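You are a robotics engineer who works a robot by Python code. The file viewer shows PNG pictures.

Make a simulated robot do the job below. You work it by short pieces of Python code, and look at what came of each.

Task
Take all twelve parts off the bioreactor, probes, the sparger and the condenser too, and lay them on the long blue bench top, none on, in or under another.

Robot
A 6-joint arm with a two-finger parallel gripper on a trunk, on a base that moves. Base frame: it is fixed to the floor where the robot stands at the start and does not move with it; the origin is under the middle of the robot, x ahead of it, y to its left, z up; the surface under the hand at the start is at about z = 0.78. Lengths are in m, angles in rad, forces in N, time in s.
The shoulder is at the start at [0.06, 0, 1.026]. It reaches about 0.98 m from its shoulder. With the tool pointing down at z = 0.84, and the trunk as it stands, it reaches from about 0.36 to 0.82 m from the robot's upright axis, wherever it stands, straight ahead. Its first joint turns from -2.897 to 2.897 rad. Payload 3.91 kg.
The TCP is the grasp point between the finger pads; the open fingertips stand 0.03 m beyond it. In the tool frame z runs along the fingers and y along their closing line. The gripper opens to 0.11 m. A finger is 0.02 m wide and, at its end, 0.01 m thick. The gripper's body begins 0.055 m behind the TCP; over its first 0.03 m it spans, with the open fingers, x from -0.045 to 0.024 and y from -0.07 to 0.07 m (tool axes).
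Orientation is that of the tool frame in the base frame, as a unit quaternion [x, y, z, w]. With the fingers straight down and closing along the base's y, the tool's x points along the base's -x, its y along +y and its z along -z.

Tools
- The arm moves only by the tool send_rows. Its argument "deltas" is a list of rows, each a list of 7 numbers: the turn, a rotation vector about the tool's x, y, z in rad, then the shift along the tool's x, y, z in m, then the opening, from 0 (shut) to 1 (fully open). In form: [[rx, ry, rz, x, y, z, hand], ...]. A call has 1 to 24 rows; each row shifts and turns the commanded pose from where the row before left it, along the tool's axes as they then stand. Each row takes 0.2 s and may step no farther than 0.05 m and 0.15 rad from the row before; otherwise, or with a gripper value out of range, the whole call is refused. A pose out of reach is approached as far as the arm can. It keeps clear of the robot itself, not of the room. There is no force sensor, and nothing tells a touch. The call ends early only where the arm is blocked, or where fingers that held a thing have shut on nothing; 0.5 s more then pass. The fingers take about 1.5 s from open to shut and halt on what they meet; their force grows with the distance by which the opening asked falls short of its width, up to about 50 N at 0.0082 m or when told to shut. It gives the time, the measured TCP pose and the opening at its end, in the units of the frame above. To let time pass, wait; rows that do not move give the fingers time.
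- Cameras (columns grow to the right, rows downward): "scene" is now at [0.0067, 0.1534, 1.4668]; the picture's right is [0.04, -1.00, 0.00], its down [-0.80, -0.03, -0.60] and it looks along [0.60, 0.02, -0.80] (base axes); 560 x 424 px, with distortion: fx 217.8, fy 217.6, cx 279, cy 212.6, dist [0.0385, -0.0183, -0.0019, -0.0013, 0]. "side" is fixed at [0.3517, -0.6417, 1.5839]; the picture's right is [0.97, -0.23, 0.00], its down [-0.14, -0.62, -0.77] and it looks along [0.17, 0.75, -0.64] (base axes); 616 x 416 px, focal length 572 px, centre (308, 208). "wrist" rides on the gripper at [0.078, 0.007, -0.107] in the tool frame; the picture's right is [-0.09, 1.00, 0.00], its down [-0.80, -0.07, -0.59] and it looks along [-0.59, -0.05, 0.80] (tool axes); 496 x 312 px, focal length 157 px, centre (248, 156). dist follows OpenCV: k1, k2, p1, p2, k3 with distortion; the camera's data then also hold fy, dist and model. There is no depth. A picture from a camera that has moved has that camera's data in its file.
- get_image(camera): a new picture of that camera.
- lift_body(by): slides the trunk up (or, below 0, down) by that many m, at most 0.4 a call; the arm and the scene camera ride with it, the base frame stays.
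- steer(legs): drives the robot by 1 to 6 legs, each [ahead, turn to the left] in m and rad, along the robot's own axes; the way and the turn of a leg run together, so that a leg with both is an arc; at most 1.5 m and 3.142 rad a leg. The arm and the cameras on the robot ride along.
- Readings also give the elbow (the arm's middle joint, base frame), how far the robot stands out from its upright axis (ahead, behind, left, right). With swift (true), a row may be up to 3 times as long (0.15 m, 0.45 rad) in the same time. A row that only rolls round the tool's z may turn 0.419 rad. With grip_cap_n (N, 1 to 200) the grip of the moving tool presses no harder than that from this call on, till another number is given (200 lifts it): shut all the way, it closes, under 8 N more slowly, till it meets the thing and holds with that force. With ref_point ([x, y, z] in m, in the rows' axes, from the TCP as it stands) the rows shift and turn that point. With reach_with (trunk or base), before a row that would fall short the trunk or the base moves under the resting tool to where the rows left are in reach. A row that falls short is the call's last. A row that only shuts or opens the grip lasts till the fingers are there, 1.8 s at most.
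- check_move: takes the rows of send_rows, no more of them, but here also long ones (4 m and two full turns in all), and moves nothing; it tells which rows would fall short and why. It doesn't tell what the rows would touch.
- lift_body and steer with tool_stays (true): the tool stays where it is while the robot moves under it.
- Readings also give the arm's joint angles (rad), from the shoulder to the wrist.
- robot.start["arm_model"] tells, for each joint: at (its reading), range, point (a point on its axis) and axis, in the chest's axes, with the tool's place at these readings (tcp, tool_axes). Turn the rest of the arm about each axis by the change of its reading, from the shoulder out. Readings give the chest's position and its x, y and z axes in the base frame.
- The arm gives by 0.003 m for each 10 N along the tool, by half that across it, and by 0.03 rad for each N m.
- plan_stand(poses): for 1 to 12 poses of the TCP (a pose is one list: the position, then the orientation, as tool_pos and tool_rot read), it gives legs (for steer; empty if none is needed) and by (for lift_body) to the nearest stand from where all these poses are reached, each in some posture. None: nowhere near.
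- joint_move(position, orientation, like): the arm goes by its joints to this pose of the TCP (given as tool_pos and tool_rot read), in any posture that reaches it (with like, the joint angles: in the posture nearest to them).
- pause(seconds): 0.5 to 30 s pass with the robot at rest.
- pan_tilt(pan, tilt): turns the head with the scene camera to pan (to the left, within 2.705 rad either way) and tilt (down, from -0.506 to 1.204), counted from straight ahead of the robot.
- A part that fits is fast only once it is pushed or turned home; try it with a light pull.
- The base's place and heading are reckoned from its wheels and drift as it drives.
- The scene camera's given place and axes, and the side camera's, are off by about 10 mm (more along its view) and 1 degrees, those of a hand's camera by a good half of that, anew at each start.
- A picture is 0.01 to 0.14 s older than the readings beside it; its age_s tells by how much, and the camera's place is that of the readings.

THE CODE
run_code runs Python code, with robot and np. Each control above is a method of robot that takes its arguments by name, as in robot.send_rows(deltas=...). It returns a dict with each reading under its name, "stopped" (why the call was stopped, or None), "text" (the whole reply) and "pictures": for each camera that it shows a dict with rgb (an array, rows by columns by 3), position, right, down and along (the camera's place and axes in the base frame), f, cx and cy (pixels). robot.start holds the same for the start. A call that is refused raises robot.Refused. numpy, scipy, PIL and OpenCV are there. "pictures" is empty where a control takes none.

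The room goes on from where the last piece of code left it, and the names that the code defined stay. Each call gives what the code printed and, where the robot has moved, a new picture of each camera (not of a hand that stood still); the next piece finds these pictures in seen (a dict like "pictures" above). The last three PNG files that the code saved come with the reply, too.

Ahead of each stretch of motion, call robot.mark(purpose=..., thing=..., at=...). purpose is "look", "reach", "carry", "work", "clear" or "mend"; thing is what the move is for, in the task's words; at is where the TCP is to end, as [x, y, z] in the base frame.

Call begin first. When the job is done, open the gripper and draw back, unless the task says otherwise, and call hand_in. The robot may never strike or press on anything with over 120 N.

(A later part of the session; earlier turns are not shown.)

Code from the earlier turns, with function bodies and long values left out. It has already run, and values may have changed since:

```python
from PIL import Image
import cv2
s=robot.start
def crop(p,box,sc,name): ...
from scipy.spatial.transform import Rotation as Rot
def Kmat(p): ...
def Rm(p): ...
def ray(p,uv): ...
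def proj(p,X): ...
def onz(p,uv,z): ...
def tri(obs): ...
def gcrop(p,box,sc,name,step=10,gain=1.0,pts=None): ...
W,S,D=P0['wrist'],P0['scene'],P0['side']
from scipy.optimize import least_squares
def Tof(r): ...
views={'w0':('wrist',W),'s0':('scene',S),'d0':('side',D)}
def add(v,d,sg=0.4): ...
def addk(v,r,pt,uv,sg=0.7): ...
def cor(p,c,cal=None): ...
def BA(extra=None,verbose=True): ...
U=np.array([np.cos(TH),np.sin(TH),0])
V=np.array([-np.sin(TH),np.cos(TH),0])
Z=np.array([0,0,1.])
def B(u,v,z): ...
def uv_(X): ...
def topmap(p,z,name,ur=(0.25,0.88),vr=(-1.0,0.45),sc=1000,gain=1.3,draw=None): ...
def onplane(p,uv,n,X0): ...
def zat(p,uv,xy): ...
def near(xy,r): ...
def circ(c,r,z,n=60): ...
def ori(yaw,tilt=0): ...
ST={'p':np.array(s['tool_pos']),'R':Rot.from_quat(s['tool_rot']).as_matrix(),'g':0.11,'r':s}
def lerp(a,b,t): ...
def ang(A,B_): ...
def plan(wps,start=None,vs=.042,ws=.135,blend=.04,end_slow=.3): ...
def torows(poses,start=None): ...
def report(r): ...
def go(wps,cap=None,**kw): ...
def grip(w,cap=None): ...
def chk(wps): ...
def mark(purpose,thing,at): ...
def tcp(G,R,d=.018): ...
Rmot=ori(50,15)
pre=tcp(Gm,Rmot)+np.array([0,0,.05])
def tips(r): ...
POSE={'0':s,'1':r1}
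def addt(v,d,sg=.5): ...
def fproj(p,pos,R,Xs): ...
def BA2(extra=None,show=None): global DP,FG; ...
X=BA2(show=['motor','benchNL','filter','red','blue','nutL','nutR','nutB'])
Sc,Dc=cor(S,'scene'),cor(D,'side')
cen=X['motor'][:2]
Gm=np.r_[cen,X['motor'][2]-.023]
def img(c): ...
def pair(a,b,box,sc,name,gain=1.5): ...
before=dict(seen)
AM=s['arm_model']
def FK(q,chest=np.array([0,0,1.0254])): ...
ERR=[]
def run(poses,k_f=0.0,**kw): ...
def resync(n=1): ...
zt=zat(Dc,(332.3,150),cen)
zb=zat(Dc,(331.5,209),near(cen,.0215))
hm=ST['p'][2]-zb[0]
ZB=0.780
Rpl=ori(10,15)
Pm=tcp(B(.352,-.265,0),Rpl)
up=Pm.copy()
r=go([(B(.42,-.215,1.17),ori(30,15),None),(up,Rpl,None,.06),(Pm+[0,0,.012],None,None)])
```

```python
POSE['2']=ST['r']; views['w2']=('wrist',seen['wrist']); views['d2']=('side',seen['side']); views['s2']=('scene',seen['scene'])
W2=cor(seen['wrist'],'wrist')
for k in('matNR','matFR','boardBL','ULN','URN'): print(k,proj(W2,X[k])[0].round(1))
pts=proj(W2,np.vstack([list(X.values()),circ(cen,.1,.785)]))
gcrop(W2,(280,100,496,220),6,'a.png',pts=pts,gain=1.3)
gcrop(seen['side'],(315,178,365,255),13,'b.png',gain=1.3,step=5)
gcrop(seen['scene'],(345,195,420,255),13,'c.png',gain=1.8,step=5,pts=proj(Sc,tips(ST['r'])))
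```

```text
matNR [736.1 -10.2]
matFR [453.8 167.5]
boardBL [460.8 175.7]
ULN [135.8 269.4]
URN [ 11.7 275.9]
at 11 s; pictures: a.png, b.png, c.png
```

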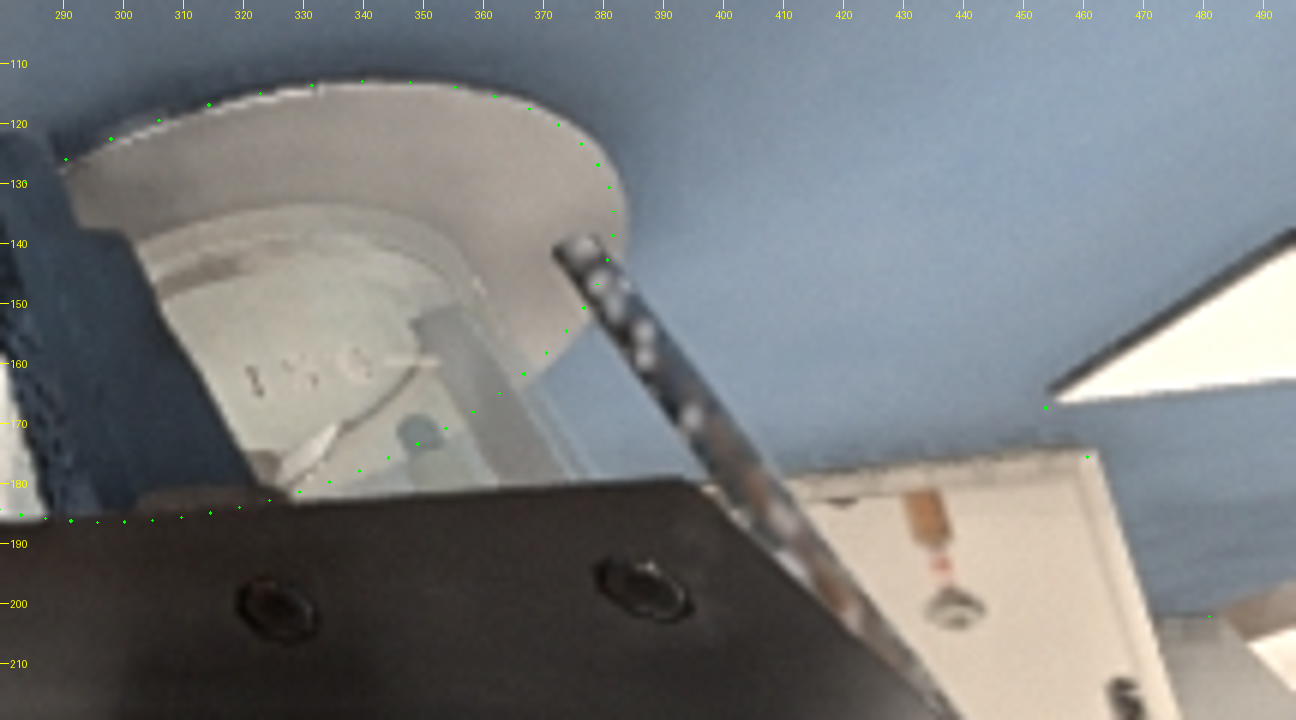

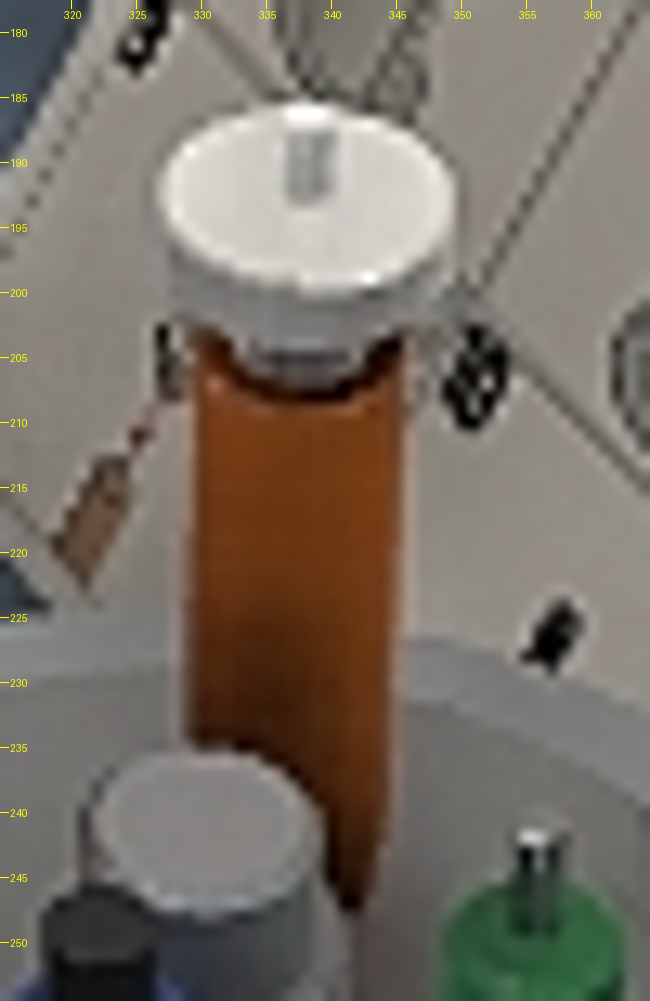

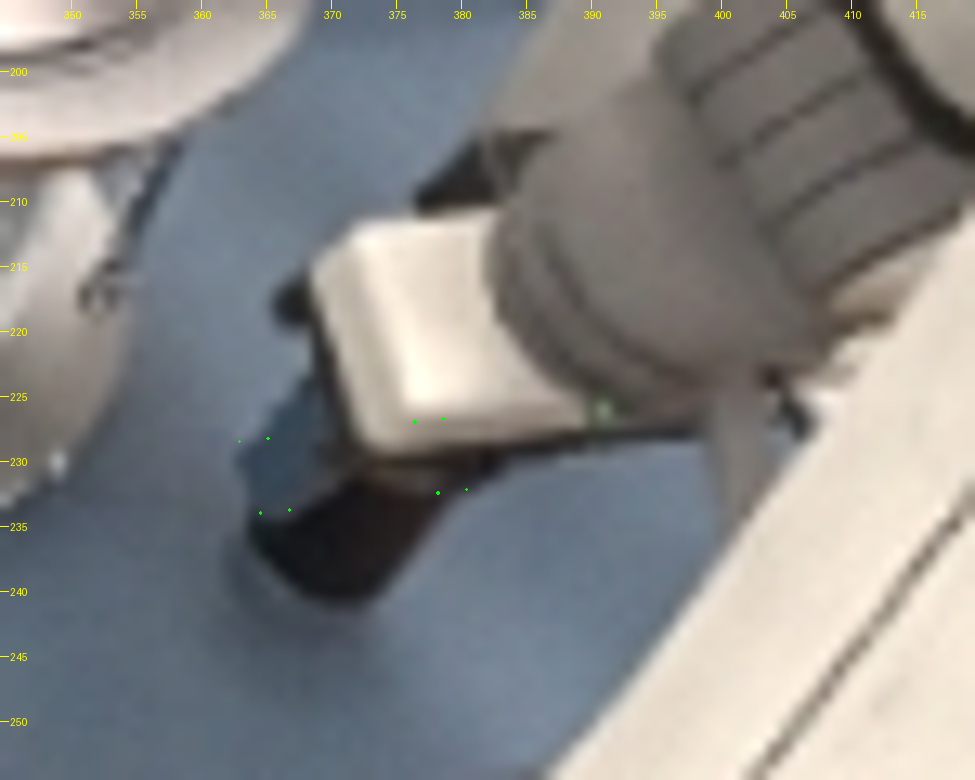

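```python
add('w2',dict(matFR=(454.8,166.5),boardBL=(462.3,174.5)),.6)
addt('s2',{'led':(391,226)},.5)
X=BA2(show=['motor','benchNL','matFR','filter','red','blue','nutL','nutR','nutB'])
Sc,Dc=cor(S,'scene'),cor(D,'side'); cen=X['motor'][:2]
before=dict(seen)
r=go([(ST['p']-[0,0,.0125],None,None)],vs=.008)
print(FK(r['joint angles'])[0],FK(POSE['2']['joint angles'])[0])
pair(before['wrist'],img('wrist'),(200,60,310,190),6,'b.png',1.6)
f=X['filter']
print('disc bottom',zat(Dc,(338,204.7),near(f,.0165)),'hub bottom',zat(Dc,(338,207.2),near(f,.008)),'cond top',zat(Dc,(338,208.6),near(f,.012)),'stem top',zat(Dc,(338.3,186.3),f))
```

```text
cost 33.45775467168724 276
{'wrist': array([-0.003 , -0.0016,  0.0097, -0.0109,  0.0065,  0.0054]), 'scene': array([ 0.0001,  0.0085, -0.0168,  0.005 ,  0.0201, -0.0043]), 'side': array([-0.0022, -0.0028, -0.0112,  0.0005, -0.0052,  0.0082])}
{'led': array([ 0.0253,  0.0061, -0.0878]), 'sc1': array([ 0.0234,  0.0456, -0.0636]), 'sc2': array([ 0.0235,  0.0249, -0.0636]), 'sc3': array([ 0.0248, -0.0249, -0.0644]), 'sc4': array([ 0.0239, -0.0457, -0.0639])} [0.0099 0.0013 0.0082 0.0306] {'0': array([ 0.0001, -0.0002, -0.0002,  0.0001, -0.0006,  0.0009]), '1': array([-0.0002,  0.0004,  0.0001,  0.0009,  0.0013, -0.    ]), '2': array([ 0.0002, -0.0002,  0.0001,  0.0003, -0.0004, -0.0015])}
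benchNL [0.1836 0.4677 0.7784] [0.0022 0.0024 0.0027] [0.2924 0.4086]
blue [ 0.4965 -0.0749  1.0321] [0.0008 0.0008 0.002 ] [ 0.4632 -0.194 ]
filter [ 0.5381 -0.0063  1.0732] [0.0009 0.0009 0.0019] [ 0.5203 -0.1377]
matFR [0.5288 0.257  0.7834] [0.0015 0.0018 0.0024] [0.5756 0.12  ]
motor [ 0.5176 -0.0405  1.076 ] [0.0008 0.0008 0.0019] [ 0.492  -0.1658]
nutB [ 0.6033 -0.0191  0.9842] [0.0012 0.0012 0.002 ] [ 0.5803 -0.166 ]
nutL [0.4615 0.0281 0.9842] [0.0008 0.0009 0.0019] [ 0.4544 -0.0856]
nutR [ 0.5008 -0.1274  0.9841] [0.0009 0.0009 0.002 ] [ 0.4545 -0.246 ]
red [ 0.4827 -0.0206  1.0284] [0.0008 0.0008 0.002 ] [ 0.463  -0.1379]
[('w0', (-1, 1, 0), array([ 0.5, -2.3]))]
t 12.3 pos [ 0.4015 -0.1718  0.8575] err mm [-0.  -0.1 -1.5] rot err [0.005 0.005 0.002] grip 0.0413 stopped None q [0.559, 0.354, 0.0, 2.421, 0.789, 0.25, -1.491] chest z 1.0254
[ 0.4012 -0.1709  0.8576] [ 0.403  -0.1686  0.8696]
disc bottom (np.float64(1.0635037941392578), np.float64(0.0006265988914953902), np.float64(0.001470782479173636)) hub bottom (np.float64(1.051800019330472), np.float64(0.0007485139829476826), np.float64(0.0014952501715969006)) cond top (np.float64(1.0523858109063973), np.float64(0.0008076570220343153), np.float64(0.0014891898989598026)) stem top (np.float64(1.08488311116455), np.float64(0.00025911845469510516), np.float64(0.0014703854117330704))
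at 12 s; pictures: scene, wrist, side, b.png
```

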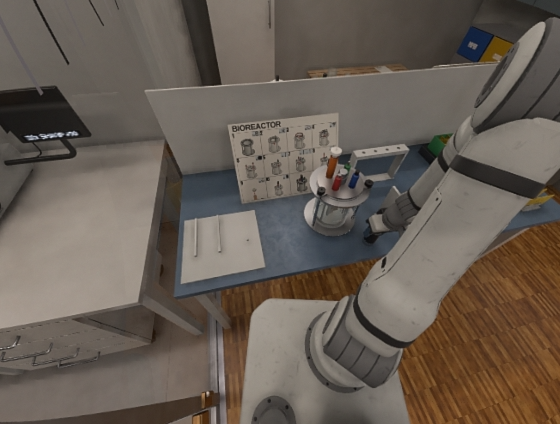

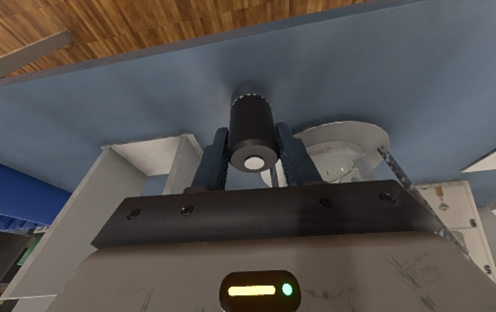

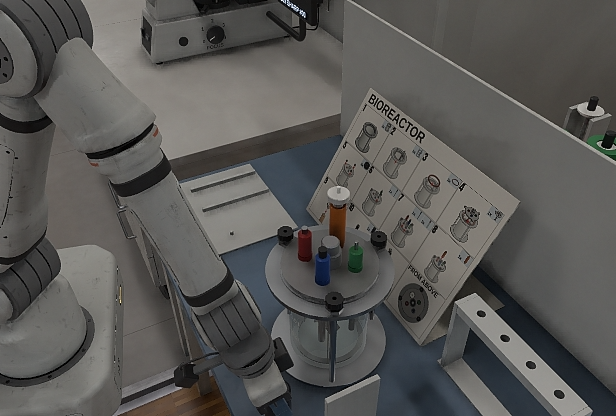

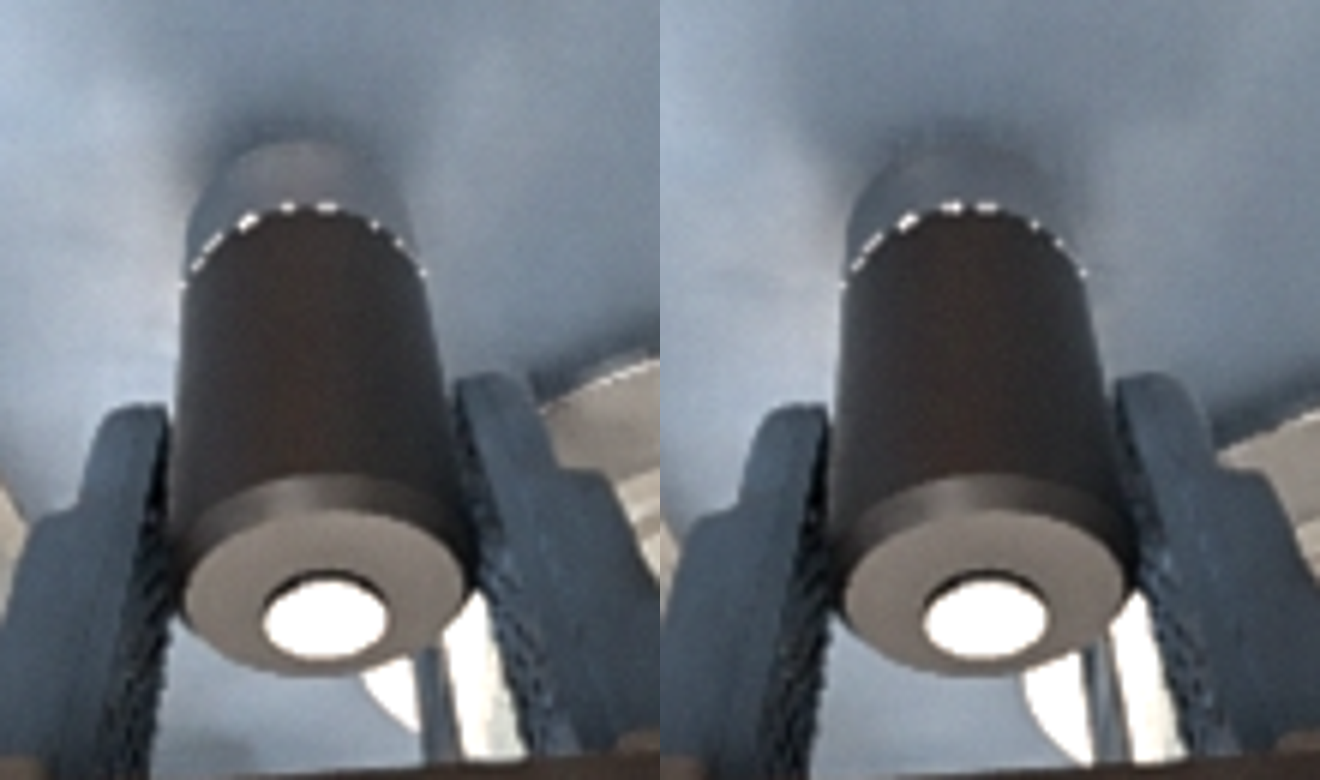

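```python
before=dict(seen)
mark('clear','motor',ST['p']+[0,0,.06])
r=grip(.054)
def shift(a,b,box,mode=cv2.MOTION_TRANSLATION):
    A=cv2.cvtColor(a['rgb'],cv2.COLOR_RGB2GRAY).astype(np.float32); B_=cv2.cvtColor(b['rgb'],cv2.COLOR_RGB2GRAY).astype(np.float32)
    M=np.float32([[1,0,box[0]],[0,1,box[1]]])
    cc,M=cv2.findTransformECC(A[box[1]:box[3],box[0]:box[2]],B_,M,mode,(3,200,1e-6),None,1)
    return np.round(M[:,2]-box[:2],2),round(cc,3)
w=img('wrist'); print(shift(before['wrist'],w,(240,150,268,175)),shift(before['wrist'],w,(90,120,190,170)))
pair(before['wrist'],w,(200,60,310,190),6,'b.png',1.6)
```

```text
t 13.0 pos [ 0.4018 -0.1721  0.858 ] err mm [ 0.3 -0.4 -1. ] rot err [0.005 0.005 0.002] grip 0.0544 stopped None q [0.56, 0.353, 0.0, 2.419, 0.784, 0.251, -1.484] chest z 1.0254
(array([ 0.41, -2.61]), 0.99) (array([ 0.05, -0.33]), 0.991)
at 13 s; pictures: scene, wrist, side, b.png
```

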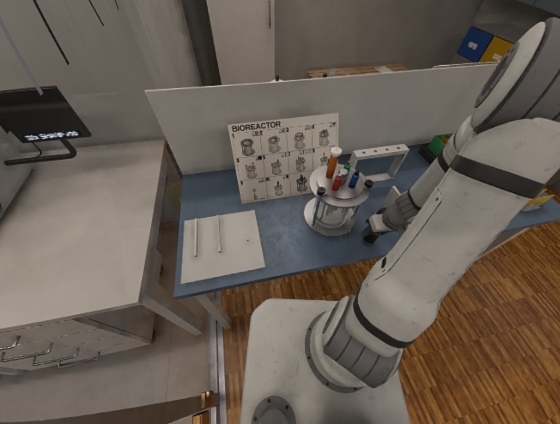

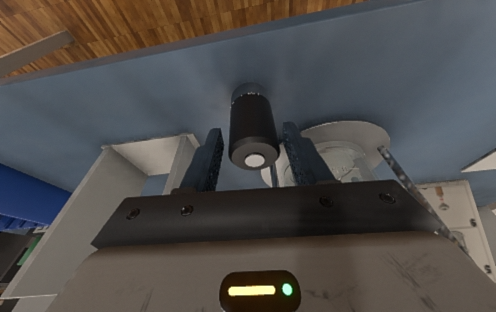

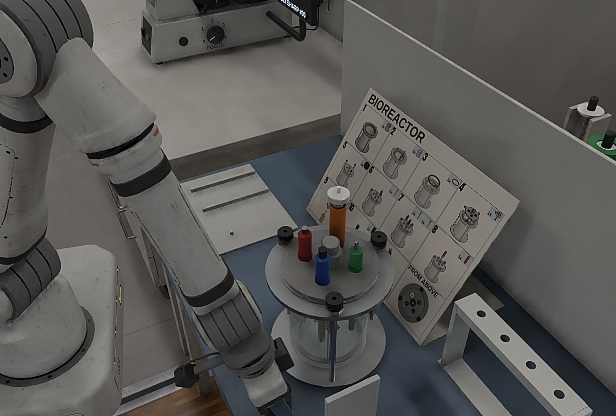

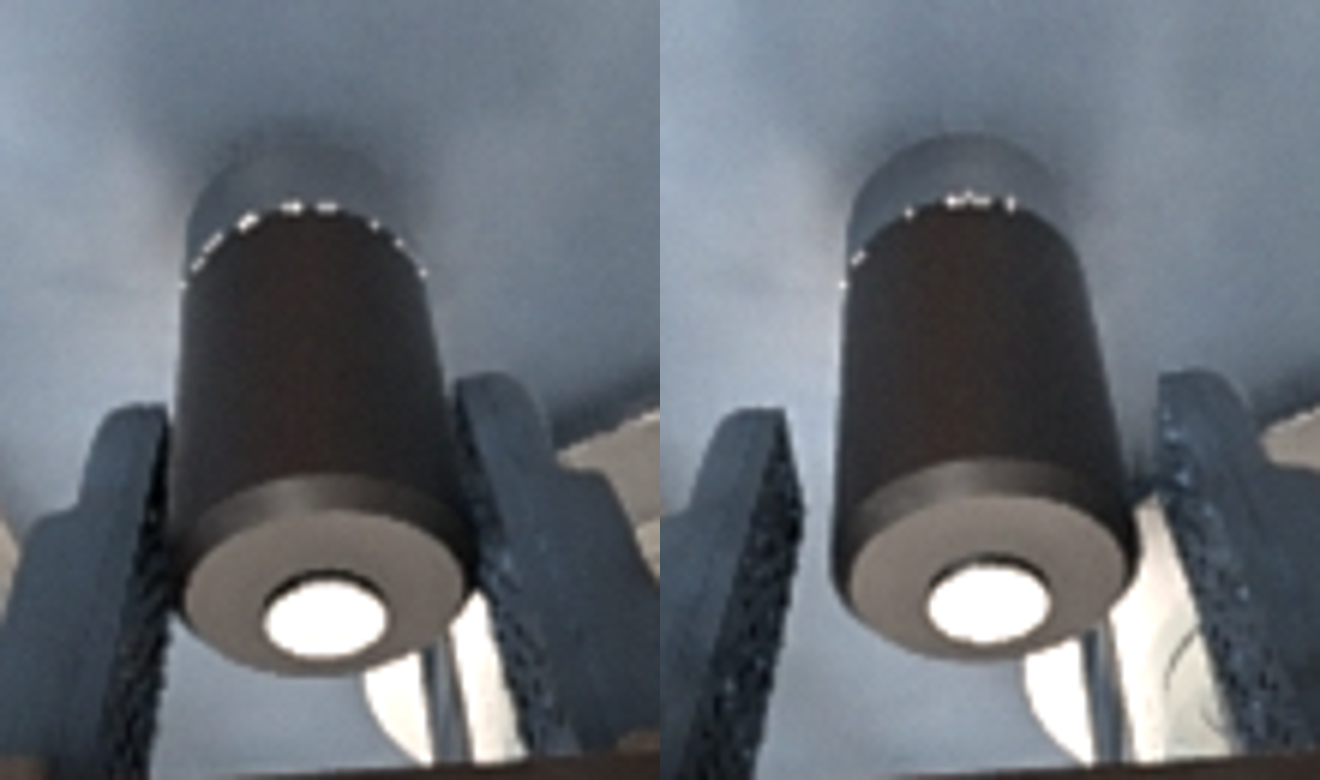

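```python
resync(2); ZB=.7765
Rf=ori(14,20); Gf=np.r_[X['filter'][:2],1.0683]; Pf=tcp(Gf,Rf,.0215)
mark('reach','filter',Pf)
p=ST['p']
r=go([(p+[0,0,.07],None,None,.02),(np.r_[p[:2],1.13],Rf,.05,.08),(Pf+[0,0,.05],None,None,.03),(Pf+[0,0,.012],None,None)])
w=img('wrist'); Wn=cor(w,'wrist')
gcrop(w,(190,40,320,190),7,'a.png',pts=proj(Wn,np.vstack([circ(X['filter'],.0165,1.0732,24),X['red'],X['blue'],X['nutB'],X['nutL'],X['nutR']])))
```

```text
t 16.1 pos [ 0.5317 -0.0067  1.1019] err mm [0.7 1.4 1.4] rot err [-0.004 -0.006 -0.001] grip 0.0513 stopped None q [0.056, 0.04, 0.0, 1.986, 0.138, 0.78, -0.384] chest z 1.0254
at 16 s; pictures: scene, wrist, side, a.png
```

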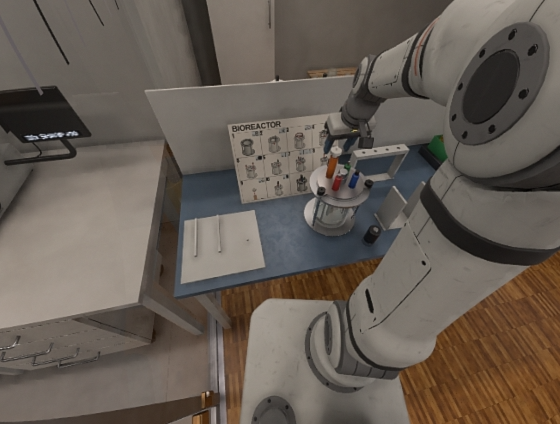

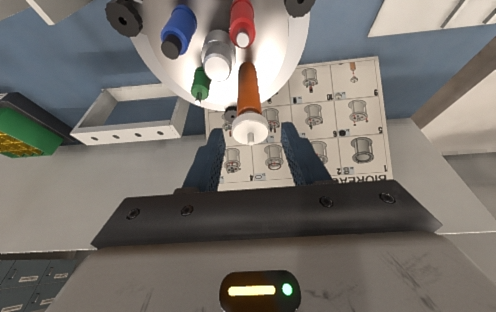

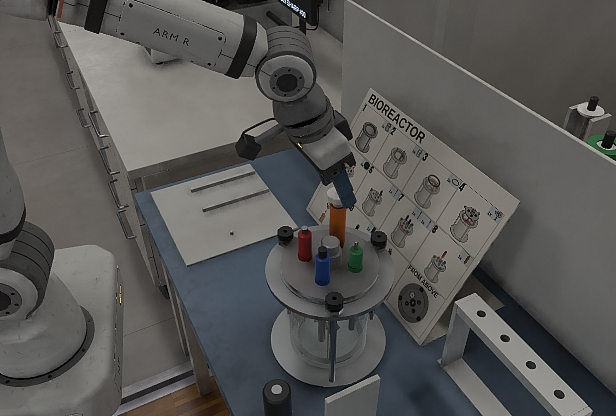

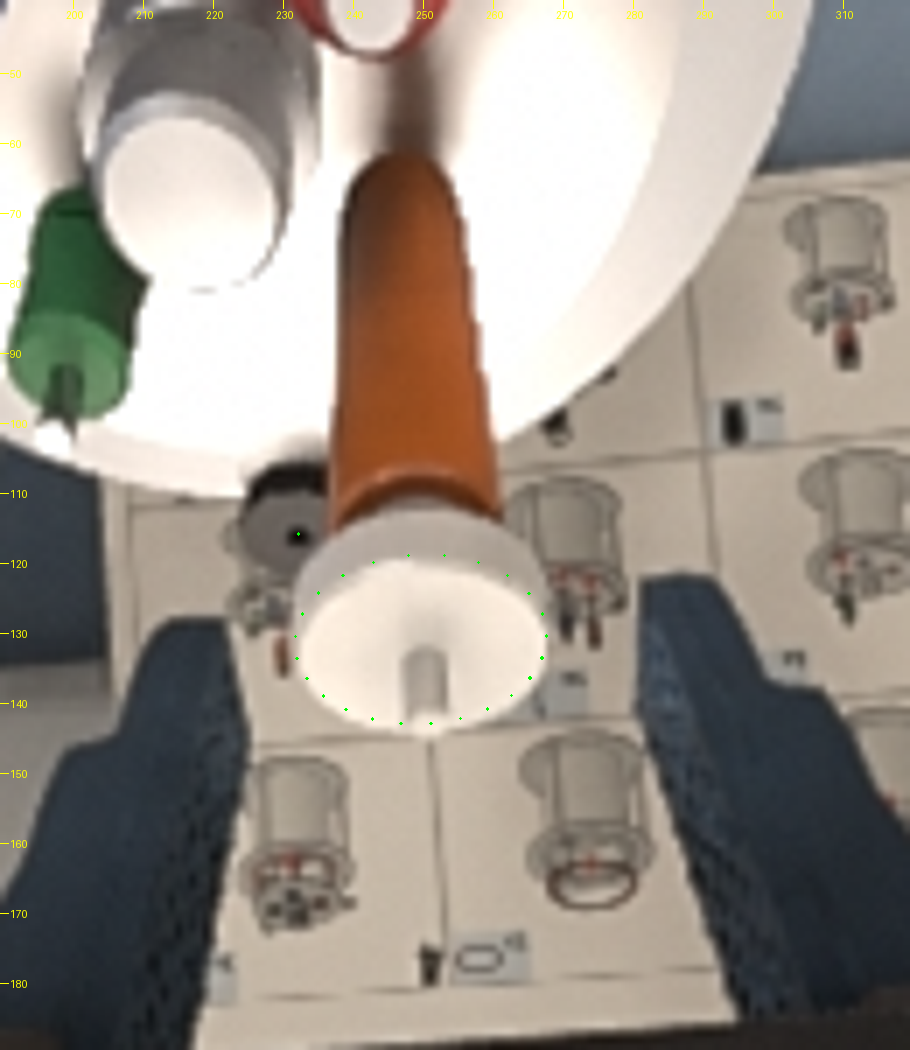

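```python
resync(1)
go([(Pf,Rf,.046)],vs=.012)
grip(0,cap=18); grasp_f=(ST['p'].copy(),ST['R'].copy())
b={c:img(c) for c in('side','wrist')}
mark('work','filter',ST['p']+[0,0,.015])
go([(ST['p']+[0,0,.015],None,None)],vs=.008)
pair(b['side'],img('side'),(290,150,400,290),6,'a.png')
pair(b['wrist'],img('wrist'),(190,20,310,190),5,'b.png',1.1)
```

```text
t 17.2 pos [ 0.5309 -0.009   1.0881] err mm [-0.1 -0.9 -0.4] rot err [ 0.004  0.003 -0.001] grip 0.0471 stopped None q [0.066, 0.054, 0.0, 2.007, 0.157, 0.757, -0.405] chest z 1.0254
t 18.9 pos [ 0.531  -0.0092  1.0881] err mm [ 0.  -1.1 -0.4] rot err [ 0.004  0.003 -0.001] grip 0.033 stopped None q [0.066, 0.054, 0.0, 2.005, 0.157, 0.759, -0.407] chest z 1.0254
t 20.0 pos [ 0.5284 -0.0091  1.1039] err mm [-2.6 -1.   0.4] rot err [ 0.004  0.003 -0.001] grip 0.033 stopped None q [0.066, 0.038, 0.0, 1.983, 0.152, 0.796, -0.398] chest z 1.0254
at 20 s; pictures: scene, wrist, side, a.png, b.png
```

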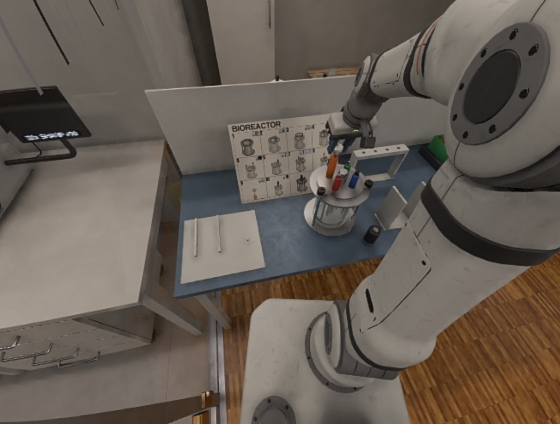

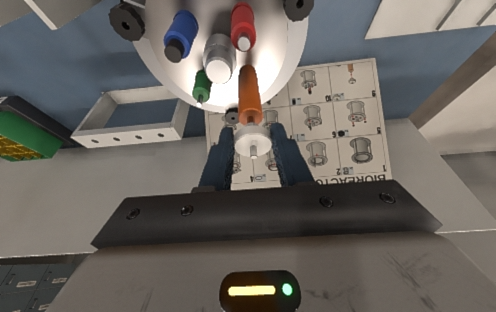

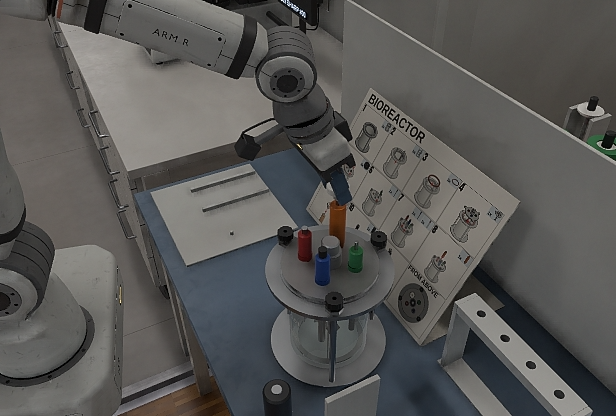

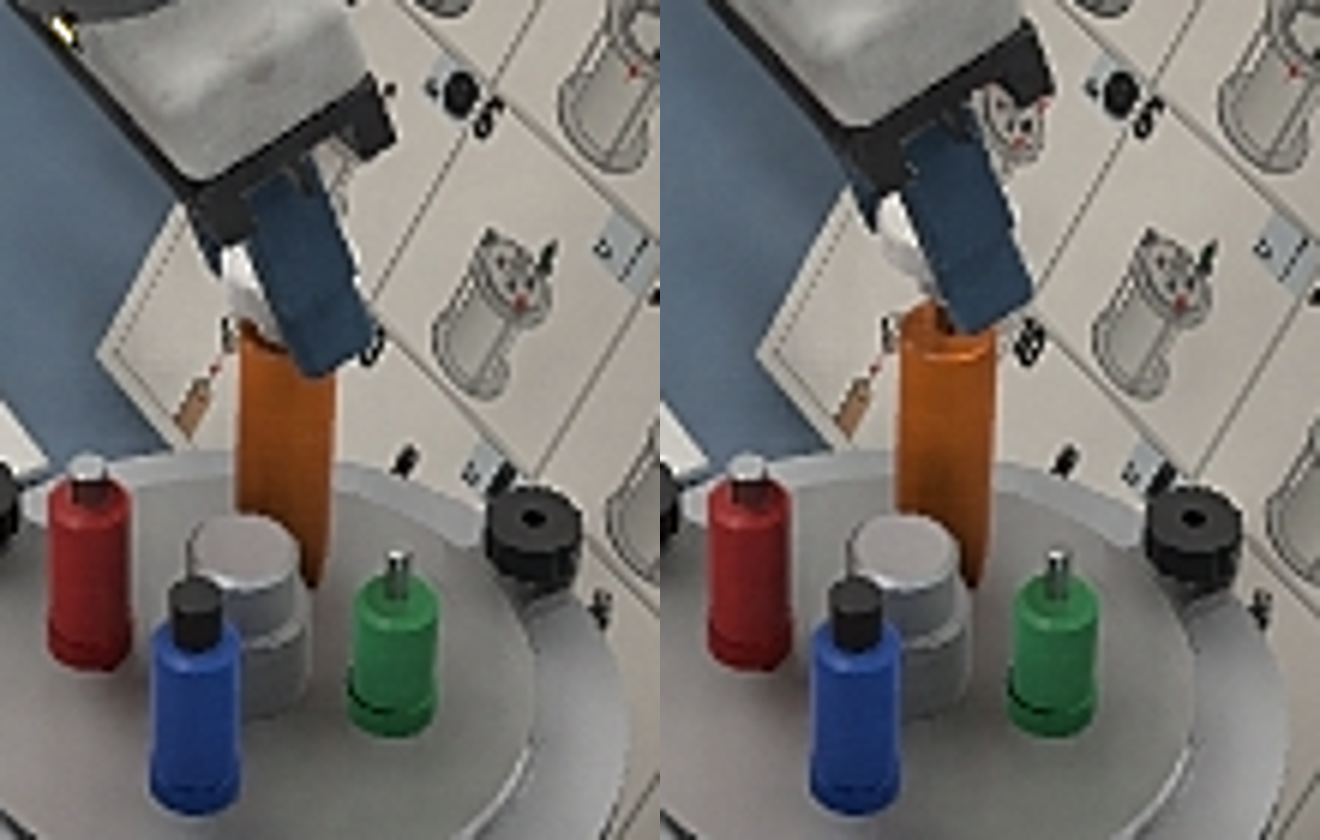

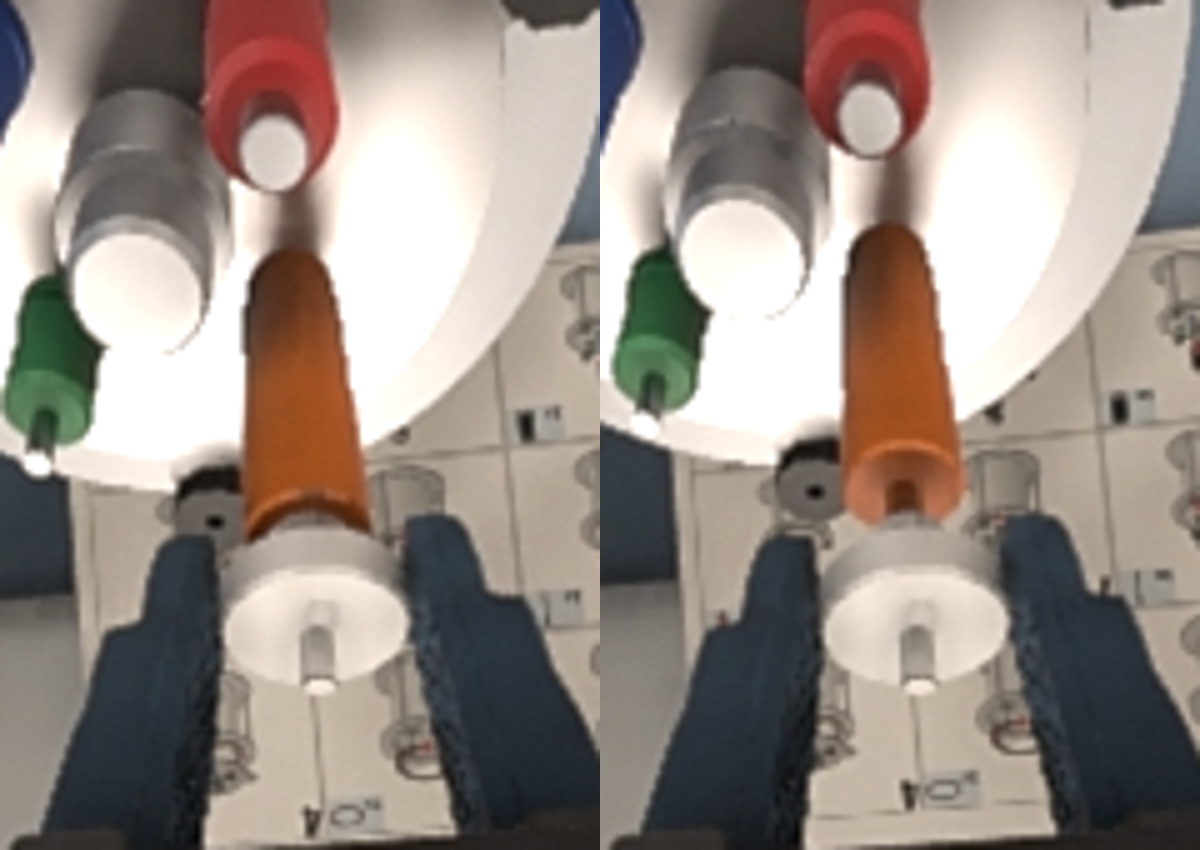

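```python
Pp=tcp(B(.347,-.39,0),Rf,.0215); Pp[2]=ZB+1.0881-1.0525
mark('carry','filter',Pp)
p=ST['p']
r=go([(p+[0,0,.03],None,None,.02),(Pp-.02*U+[0,0,.27],None,None,.08),(Pp+[0,0,.02],None,None,.01),(Pp,None,None)],end_slow=.12)
w=img('wrist'); gcrop(w,(170,60,340,200),6,'a.png',gain=1.4)
```

```text
t 23.7 pos [ 0.4217 -0.2945  0.8149] err mm [-3.   0.6  2.8] rot err [ 0.004 -0.001 -0.003] grip 0.033 stopped None q [0.817, 0.593, 0.0, 2.164, 0.983, 0.367, -1.984] chest z 1.025
at 24 s; pictures: scene, wrist, side, a.png
```

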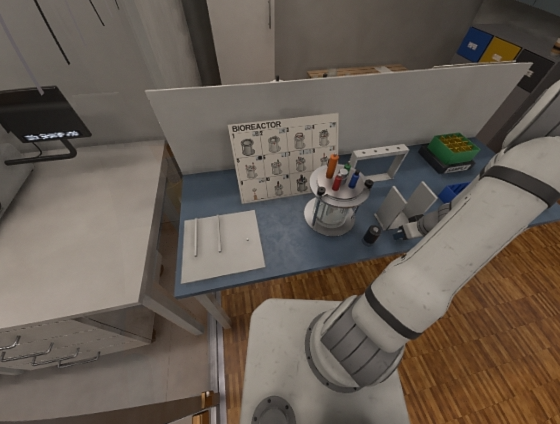

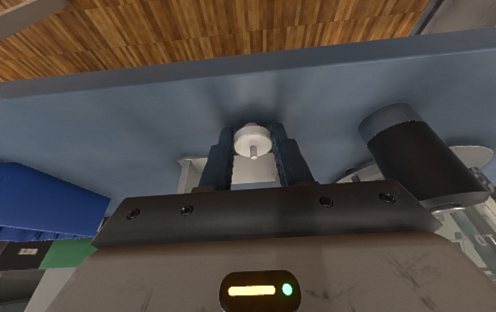

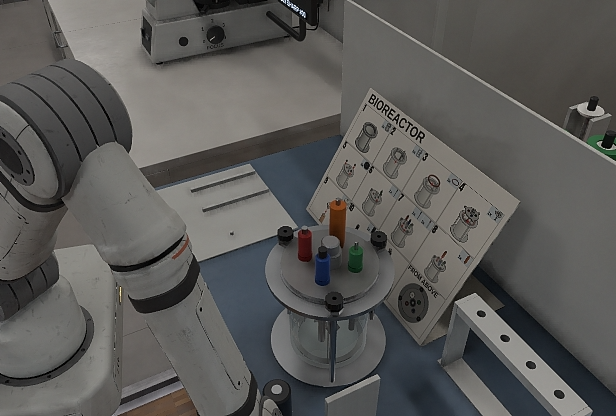

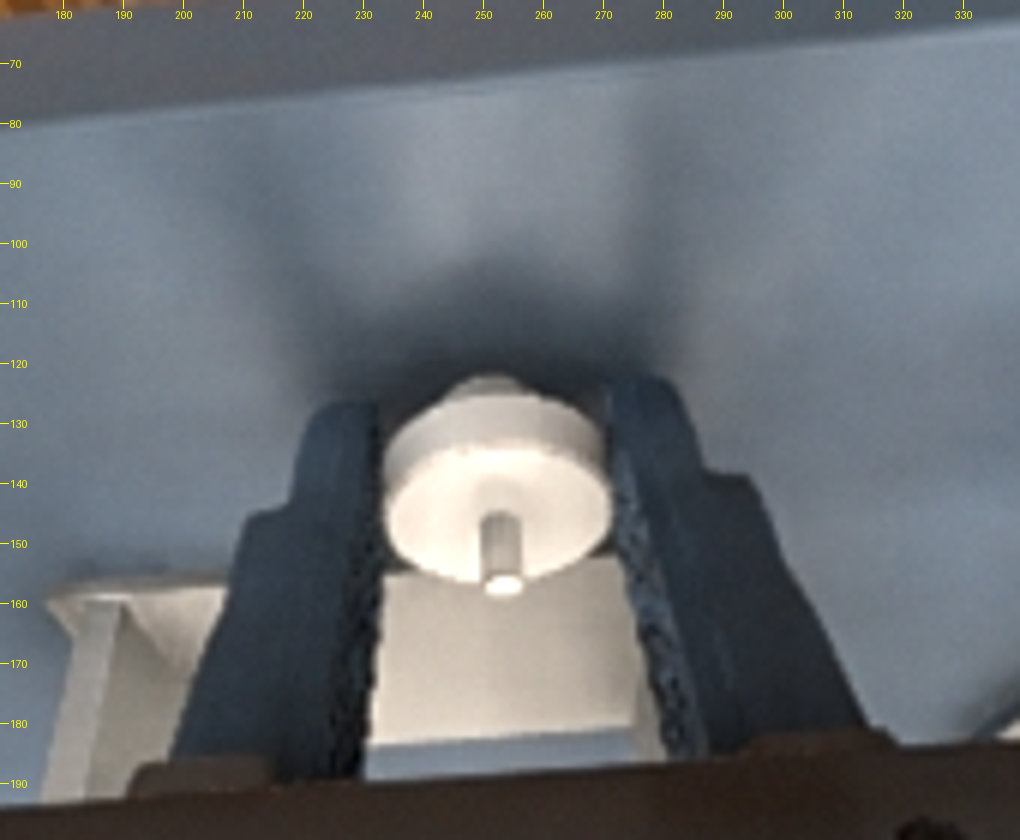

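```python
before=dict(seen); print(FK(ST['r']['joint angles'])[0]-ST['p'])
mark('clear','filter',ST['p']+[0,0,.06])
r=run([(ST['p']+[0,0,.0015],ST['R'],.033),(ST['p']+[0,0,.0015],ST['R'],.04),(ST['p']+[0,0,.002],ST['R'],.046)])
w=img('wrist'); print(shift(before['wrist'],w,(238,128,266,158)),shift(before['wrist'],w,(355,100,440,160)))
pair(before['wrist'],w,(200,90,310,190),6,'b.png',1.3)
# condenser plan
Rc=ori(45,55); Gc=np.r_[X['filter'][:2],1.04]; Pc=tcp(Gc,Rc,.022)
Rl=ori(14.15,-35); Pl=tcp(B(.42,.088,.79),Rl,.022)
chk([(ST['p']+[0,0,.3],None,None),(Pc+[0,0,.05],Rc,None),(Pc,None,None),(Pc+[0,0,.1],None,None),(Pl+[0,0,.3],ori(14,0),None),(Pl+[0,0,.1],Rl,None),(Pl,None,None)])
for nm,xy,z,yaw,t in(('red',X['red'],1.005,-25,50),('blue',X['blue'],1.005,55,50),('green',2*cen-X['red'][:2],.995,120,50),('green',2*cen-X['red'][:2],.995,-31,45)):
    R=ori(yaw,t);P=tcp(np.r_[xy[:2],z],R,.022); print(nm)
    chk([(ST['p']+[0,0,.3],None,None),(P+[0,0,.05],R,None),(P,None,None),(P+[0,0,.2],None,None)])
```

```text
[-0.0033 -0.0003  0.0027]
t 24.9 pos [ 0.421  -0.2946  0.8139] err mm [-3.7  0.5 -0.2] rot err [ 0.004  0.001 -0.001] grip 0.046 stopped None q [0.819, 0.593, 0.0, 2.166, 0.981, 0.37, -1.983] chest z 1.0253
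(array([0.87, 0.84]), 0.938) (array([0.45, 0.74]), 0.995)
every row is in reach
red
every row is in reach
blue
every row is in reach
green
would fall short: row 4 (row 4: joint 5 at its end (1 is at the shoulder); short by 0.043 m and 0.0 rad; the last pose is in reach with the trunk moved by 0.05 m; with reach_with the robot looks for a place from which the rows are in reach)
green
every row is in reach
at 25 s; pictures: scene, wrist, side, b.png
```

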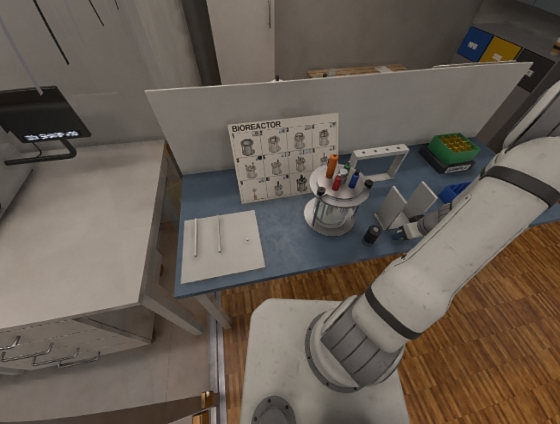

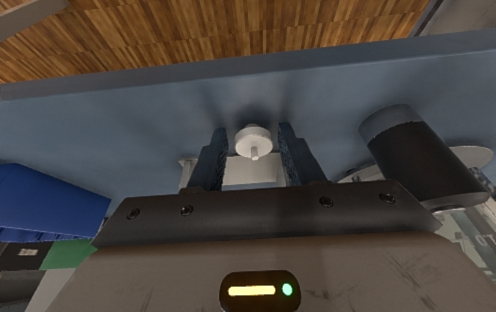

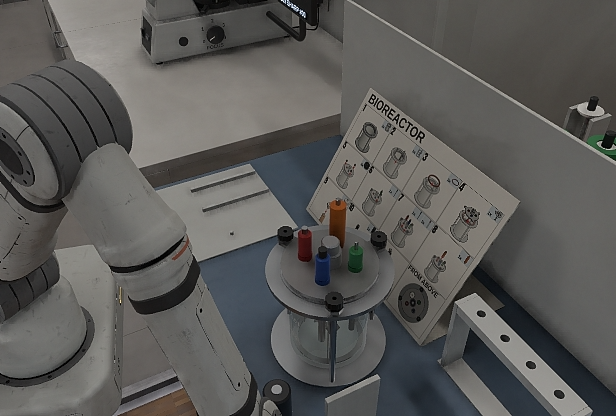

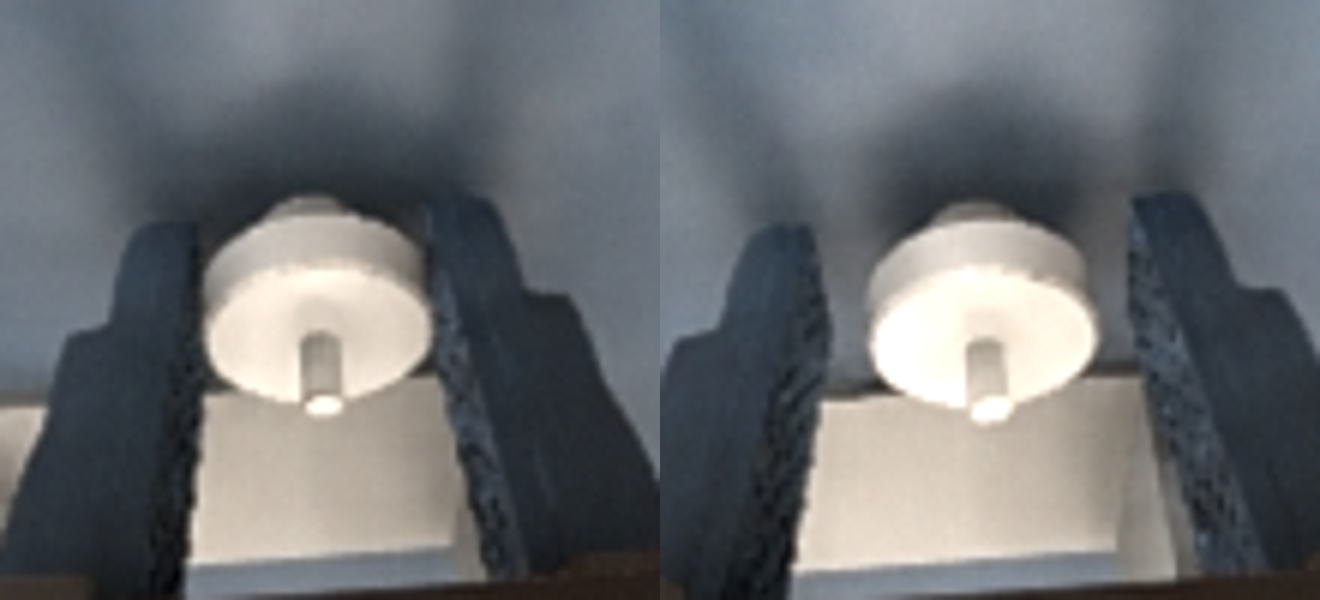

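```python
ZB=.7785; resync(1)
def boxpts(lo,hi,st=.005):
    g=np.stack(np.meshgrid(*[np.linspace(a,b,max(2,int((b-a)/st)+2)) for a,b in zip(lo,hi)],indexing='ij'),-1).reshape(-1,3)
    return g[(np.isclose(g,lo)|np.isclose(g,hi)).any(1)]
def sph(c,r,n=120):
    i=np.arange(n)+.5; ph=np.arccos(1-2*i/n); th=np.pi*(1+5**.5)*i
    return np.array(c)+r*np.c_[np.cos(th)*np.sin(ph),np.sin(th)*np.sin(ph),np.cos(ph)]
HB={'body':np.vstack([boxpts((-.03,-.062,-.11),(.026,.062,-.055),.008),boxpts((-.065,-.025,-.125),(-.03,.025,-.08),.008),boxpts((-.045,-.06,-.085),(-.03,.06,-.06),.008)]),'cam':sph((.086,.008,-.117),.028),'wrist':np.vstack([sph((0,0,-.15),.045),sph((0,0,-.205),.056)])}
def handpts(g):
    h=g/2+.001; f=np.vstack([boxpts((-.01,h,.01),(.01,h+.009,.0306),.003),boxpts((-.01,h,-.055),(.01,h+.016,.01),.004)])
    return dict(HB,fing=np.vstack([f,f*[1,-1,1]]))
def sdcyl(P,c,r,z0,z1):
    a=np.linalg.norm(P[:,:2]-np.array(c)[:2],axis=1)-r; b=np.abs(P[:,2]-(z0+z1)/2)-(z1-z0)/2
    return np.minimum(np.maximum(a,b),0)+np.hypot(np.maximum(a,0),np.maximum(b,0))
def sdbox(Q,lo,hi):
    q=np.abs(Q-(np.array(lo)+hi)/2)-(np.array(hi)-lo)/2; return np.linalg.norm(np.maximum(q,0),axis=1)+np.minimum(q.max(1),0)
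MB=np.array([U,V,Z]).T
def cyl(c,r,z0,z1): return lambda P: sdcyl(P,c,r,z0,z1)
def bx(lo,hi): return lambda P: sdbox(P@MB,lo,hi)
def board(P):
    Q=P@MB-[.618,0,.78]; a=np.radians(30); return sdbox(np.c_[Q[:,0]*np.cos(a)-Q[:,2]*np.sin(a),Q[:,1],Q[:,0]*np.sin(a)+Q[:,2]*np.cos(a)],(0,-.255,0),(.03,.168,.31))
green=2*cen-X['red'][:2]
OB={'bench':bx((.292,-1.2,.74),(.845,.408,ZB)),'mat':bx((.327,.119,.77),(.576,.388,.784)),'wall':bx((.843,-1.2,.7),(.87,.41,1.14)),'board':board,
'ustand':bx((.378,-.48,.77),(.466,-.345,.94)),'rack':bx((.63,-.535,.77),(.675,-.29,.94)),'bin':bx((.36,-.82,.77),(.51,-.66,.86)),'box':bx((.61,-1,.77),(.84,-.75,.9)),
'reactor':cyl(cen,.1,.77,.958),'plate':cyl(cen,.075,.95,.969),'boss':cyl(cen,.016,.96,.996),'boss2':cyl(cen,.0135,.96,1.011),
'cond':cyl(X['filter'],.012,.96,1.063),'red':cyl(X['red'],.0108,.96,1.029),'blue':cyl(X['blue'],.0108,.96,1.033),'green':cyl(green,.0108,.96,1.005),'green2':cyl(green,.003,.96,1.021),
'nutL':cyl(X['nutL'],.0135,.95,.985),'nutR':cyl(X['nutR'],.0135,.95,.985),'nutB':cyl(X['nutB'],.0135,.95,.985),
'motor':cyl(B(.352,-.265,0),.022,.77,.862),'filter':cyl(B(.344,-.39,0),.017,.77,.812)}
JI=[0,1,3,4,5,6]
def IK(p,R,q0,chest):
    q=np.array(q0,float)
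    def f(x):
        qq=q.copy();qq[JI]=x; a,b=FK(qq,chest); return np.r_[a-p,.3*Rot.from_matrix(b@R.T).as_rotvec()]
    so=least_squares(f,q[JI],method='lm'); q[JI]=so.x; return q,np.linalg.norm(so.fun)
def audit(poses,skip=(),held=None,q0=None,g=None,thr=.02,chest=None,ret=False):
    best={}
    for i,(p,R,gg) in enumerate(poses):
        H=handpts(g or gg)
        if held is not None: H['held']=held
        for hn,hp in H.items():
            Pw=p+hp@R.T
            for on,f in OB.items():
                if on in skip: continue
                d=f(Pw).min()
                if d<best.get((hn,on),(thr,))[0]: best[(hn,on)]=(d,i)
    print(len(poses),'rows; clear:',[(k,round(v[0]*1e3,1),v[1]) for k,v in sorted(best.items(),key=lambda kv:kv[1][0])].__repr__().replace('np.float64',''))
    q=np.array(ST['r']['joint angles'] if q0 is None else q0); Q=[q]; e=0
    ch=np.array([0,0,ST['r']['chest position'][2] if chest is None else chest])
    for p,R,gg in poses:
        q,er=IK(p,R,q,ch); Q.append(q); e=max(e,er)
    Q=np.array(Q); print('  ik err %.4f'%e,'qmin',Q.min(0).round(2),'qmax',Q.max(0).round(2),'maxstep',np.abs(np.diff(Q,axis=0)).max(0).round(2))
    return Q if ret else q
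def rodpts(P,R,xy,segs):
    pts=np.vstack([circ(xy,r,z,10) for r,z0,z1 in segs for z in np.linspace(z0,z1,max(2,int((z1-z0)/.008)+1))]); return (pts-P)@R
Rc=ori(25,53); Gc=np.r_[X['filter'][:2],1.033]; Pc=tcp(Gc,Rc,.024)
p=ST['p']
pl1=plan([(p-.008*U+[0,0,.05],None,None,.02),(p-.01*U+[0,0,.29],ori(20,35),.042,.08),(Pc-.05*Rc[:,2]+[0,0,.015],Rc,None,.03),(Pc-.012*Rc[:,2],None,None)])
q=audit(pl1+[(Pc,Rc,.04)])
held=rodpts(Pc,Rc,X['filter'],[(.012,.975,1.053),(.004,1.053,1.063),(.006,.945,.975)])
Rl=ori(14.15,-37); Pl=tcp(B(.415,.09,ZB+.012),Rl,.024)
pl2=plan([(Pc+[0,0,.09],None,None,.03),(B(.46,.05,1.10),ori(16,15),None,.08),(Pl+[0,0,.08],Rl,None,.04),(Pl,None,None)],start=(Pc,Rc,.024))
q=audit(pl2,skip=['cond'],held=held,q0=q)
```

```text
17 rows; clear: [(('fing', 'filter'), (5.5), 0), (('fing', 'cond'), (9.0), 16), (('body', 'ustand'), (10.6), 0), (('fing', 'boss2'), (19.3), 16), (('fing', 'bench'), (19.5), 0)]
  ik err 0.0000 qmin [ 0.26 -0.12  0.    2.06  0.71  0.37 -2.18] qmax [ 0.92  0.59  0.    2.4   1.69  0.95 -1.7 ] maxstep [0.11 0.09 0.   0.07 0.17 0.1  0.11]
18 rows; clear: [(('held', 'plate'), (-7.9), 0), (('held', 'bench'), (0.2), 17), (('fing', 'bench'), (0.7), 17), (('held', 'reactor'), (3.1), 0), (('fing', 'mat'), (7.0), 17), (('held', 'boss'), (12.3), 0), (('held', 'boss2'), (14.8), 0), (('held', 'mat'), (17.8), 17)]
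  ik err 0.0000 qmin [-0.46 -0.18  0.    1.91 -0.02  0.49 -2.18] qmax [0.26 0.77 0.   2.39 1.69 1.22 0.16] maxstep [0.14 0.12 0.   0.06 0.38 0.11 0.47]
at 25 s; pictures: none, as the robot has not moved
```

```python
mark('reach','condenser',Pc)
r=run(pl1)
w=img('wrist'); Wn=cor(w,'wrist')
gcrop(w,(170,20,340,200),6,'a.png',pts=proj(Wn,np.vstack([circ(X['filter'],.012,1.053,24),circ(X['filter'],.012,.976,24),X['red'],X['blue'],X['nutB'],X['nutL'],X['nutR']])))
```

```text
t 28.5 pos [ 0.5105 -0.0203  1.0515] err mm [-1.6 -1.8 -3.2] rot err [-0.007  0.003 -0.005] grip 0.043 stopped None q [0.283, 0.005, 0.0, 2.403, 1.649, 0.55, -2.152] chest z 1.0253
at 28 s; pictures: scene, wrist, side, a.png
```

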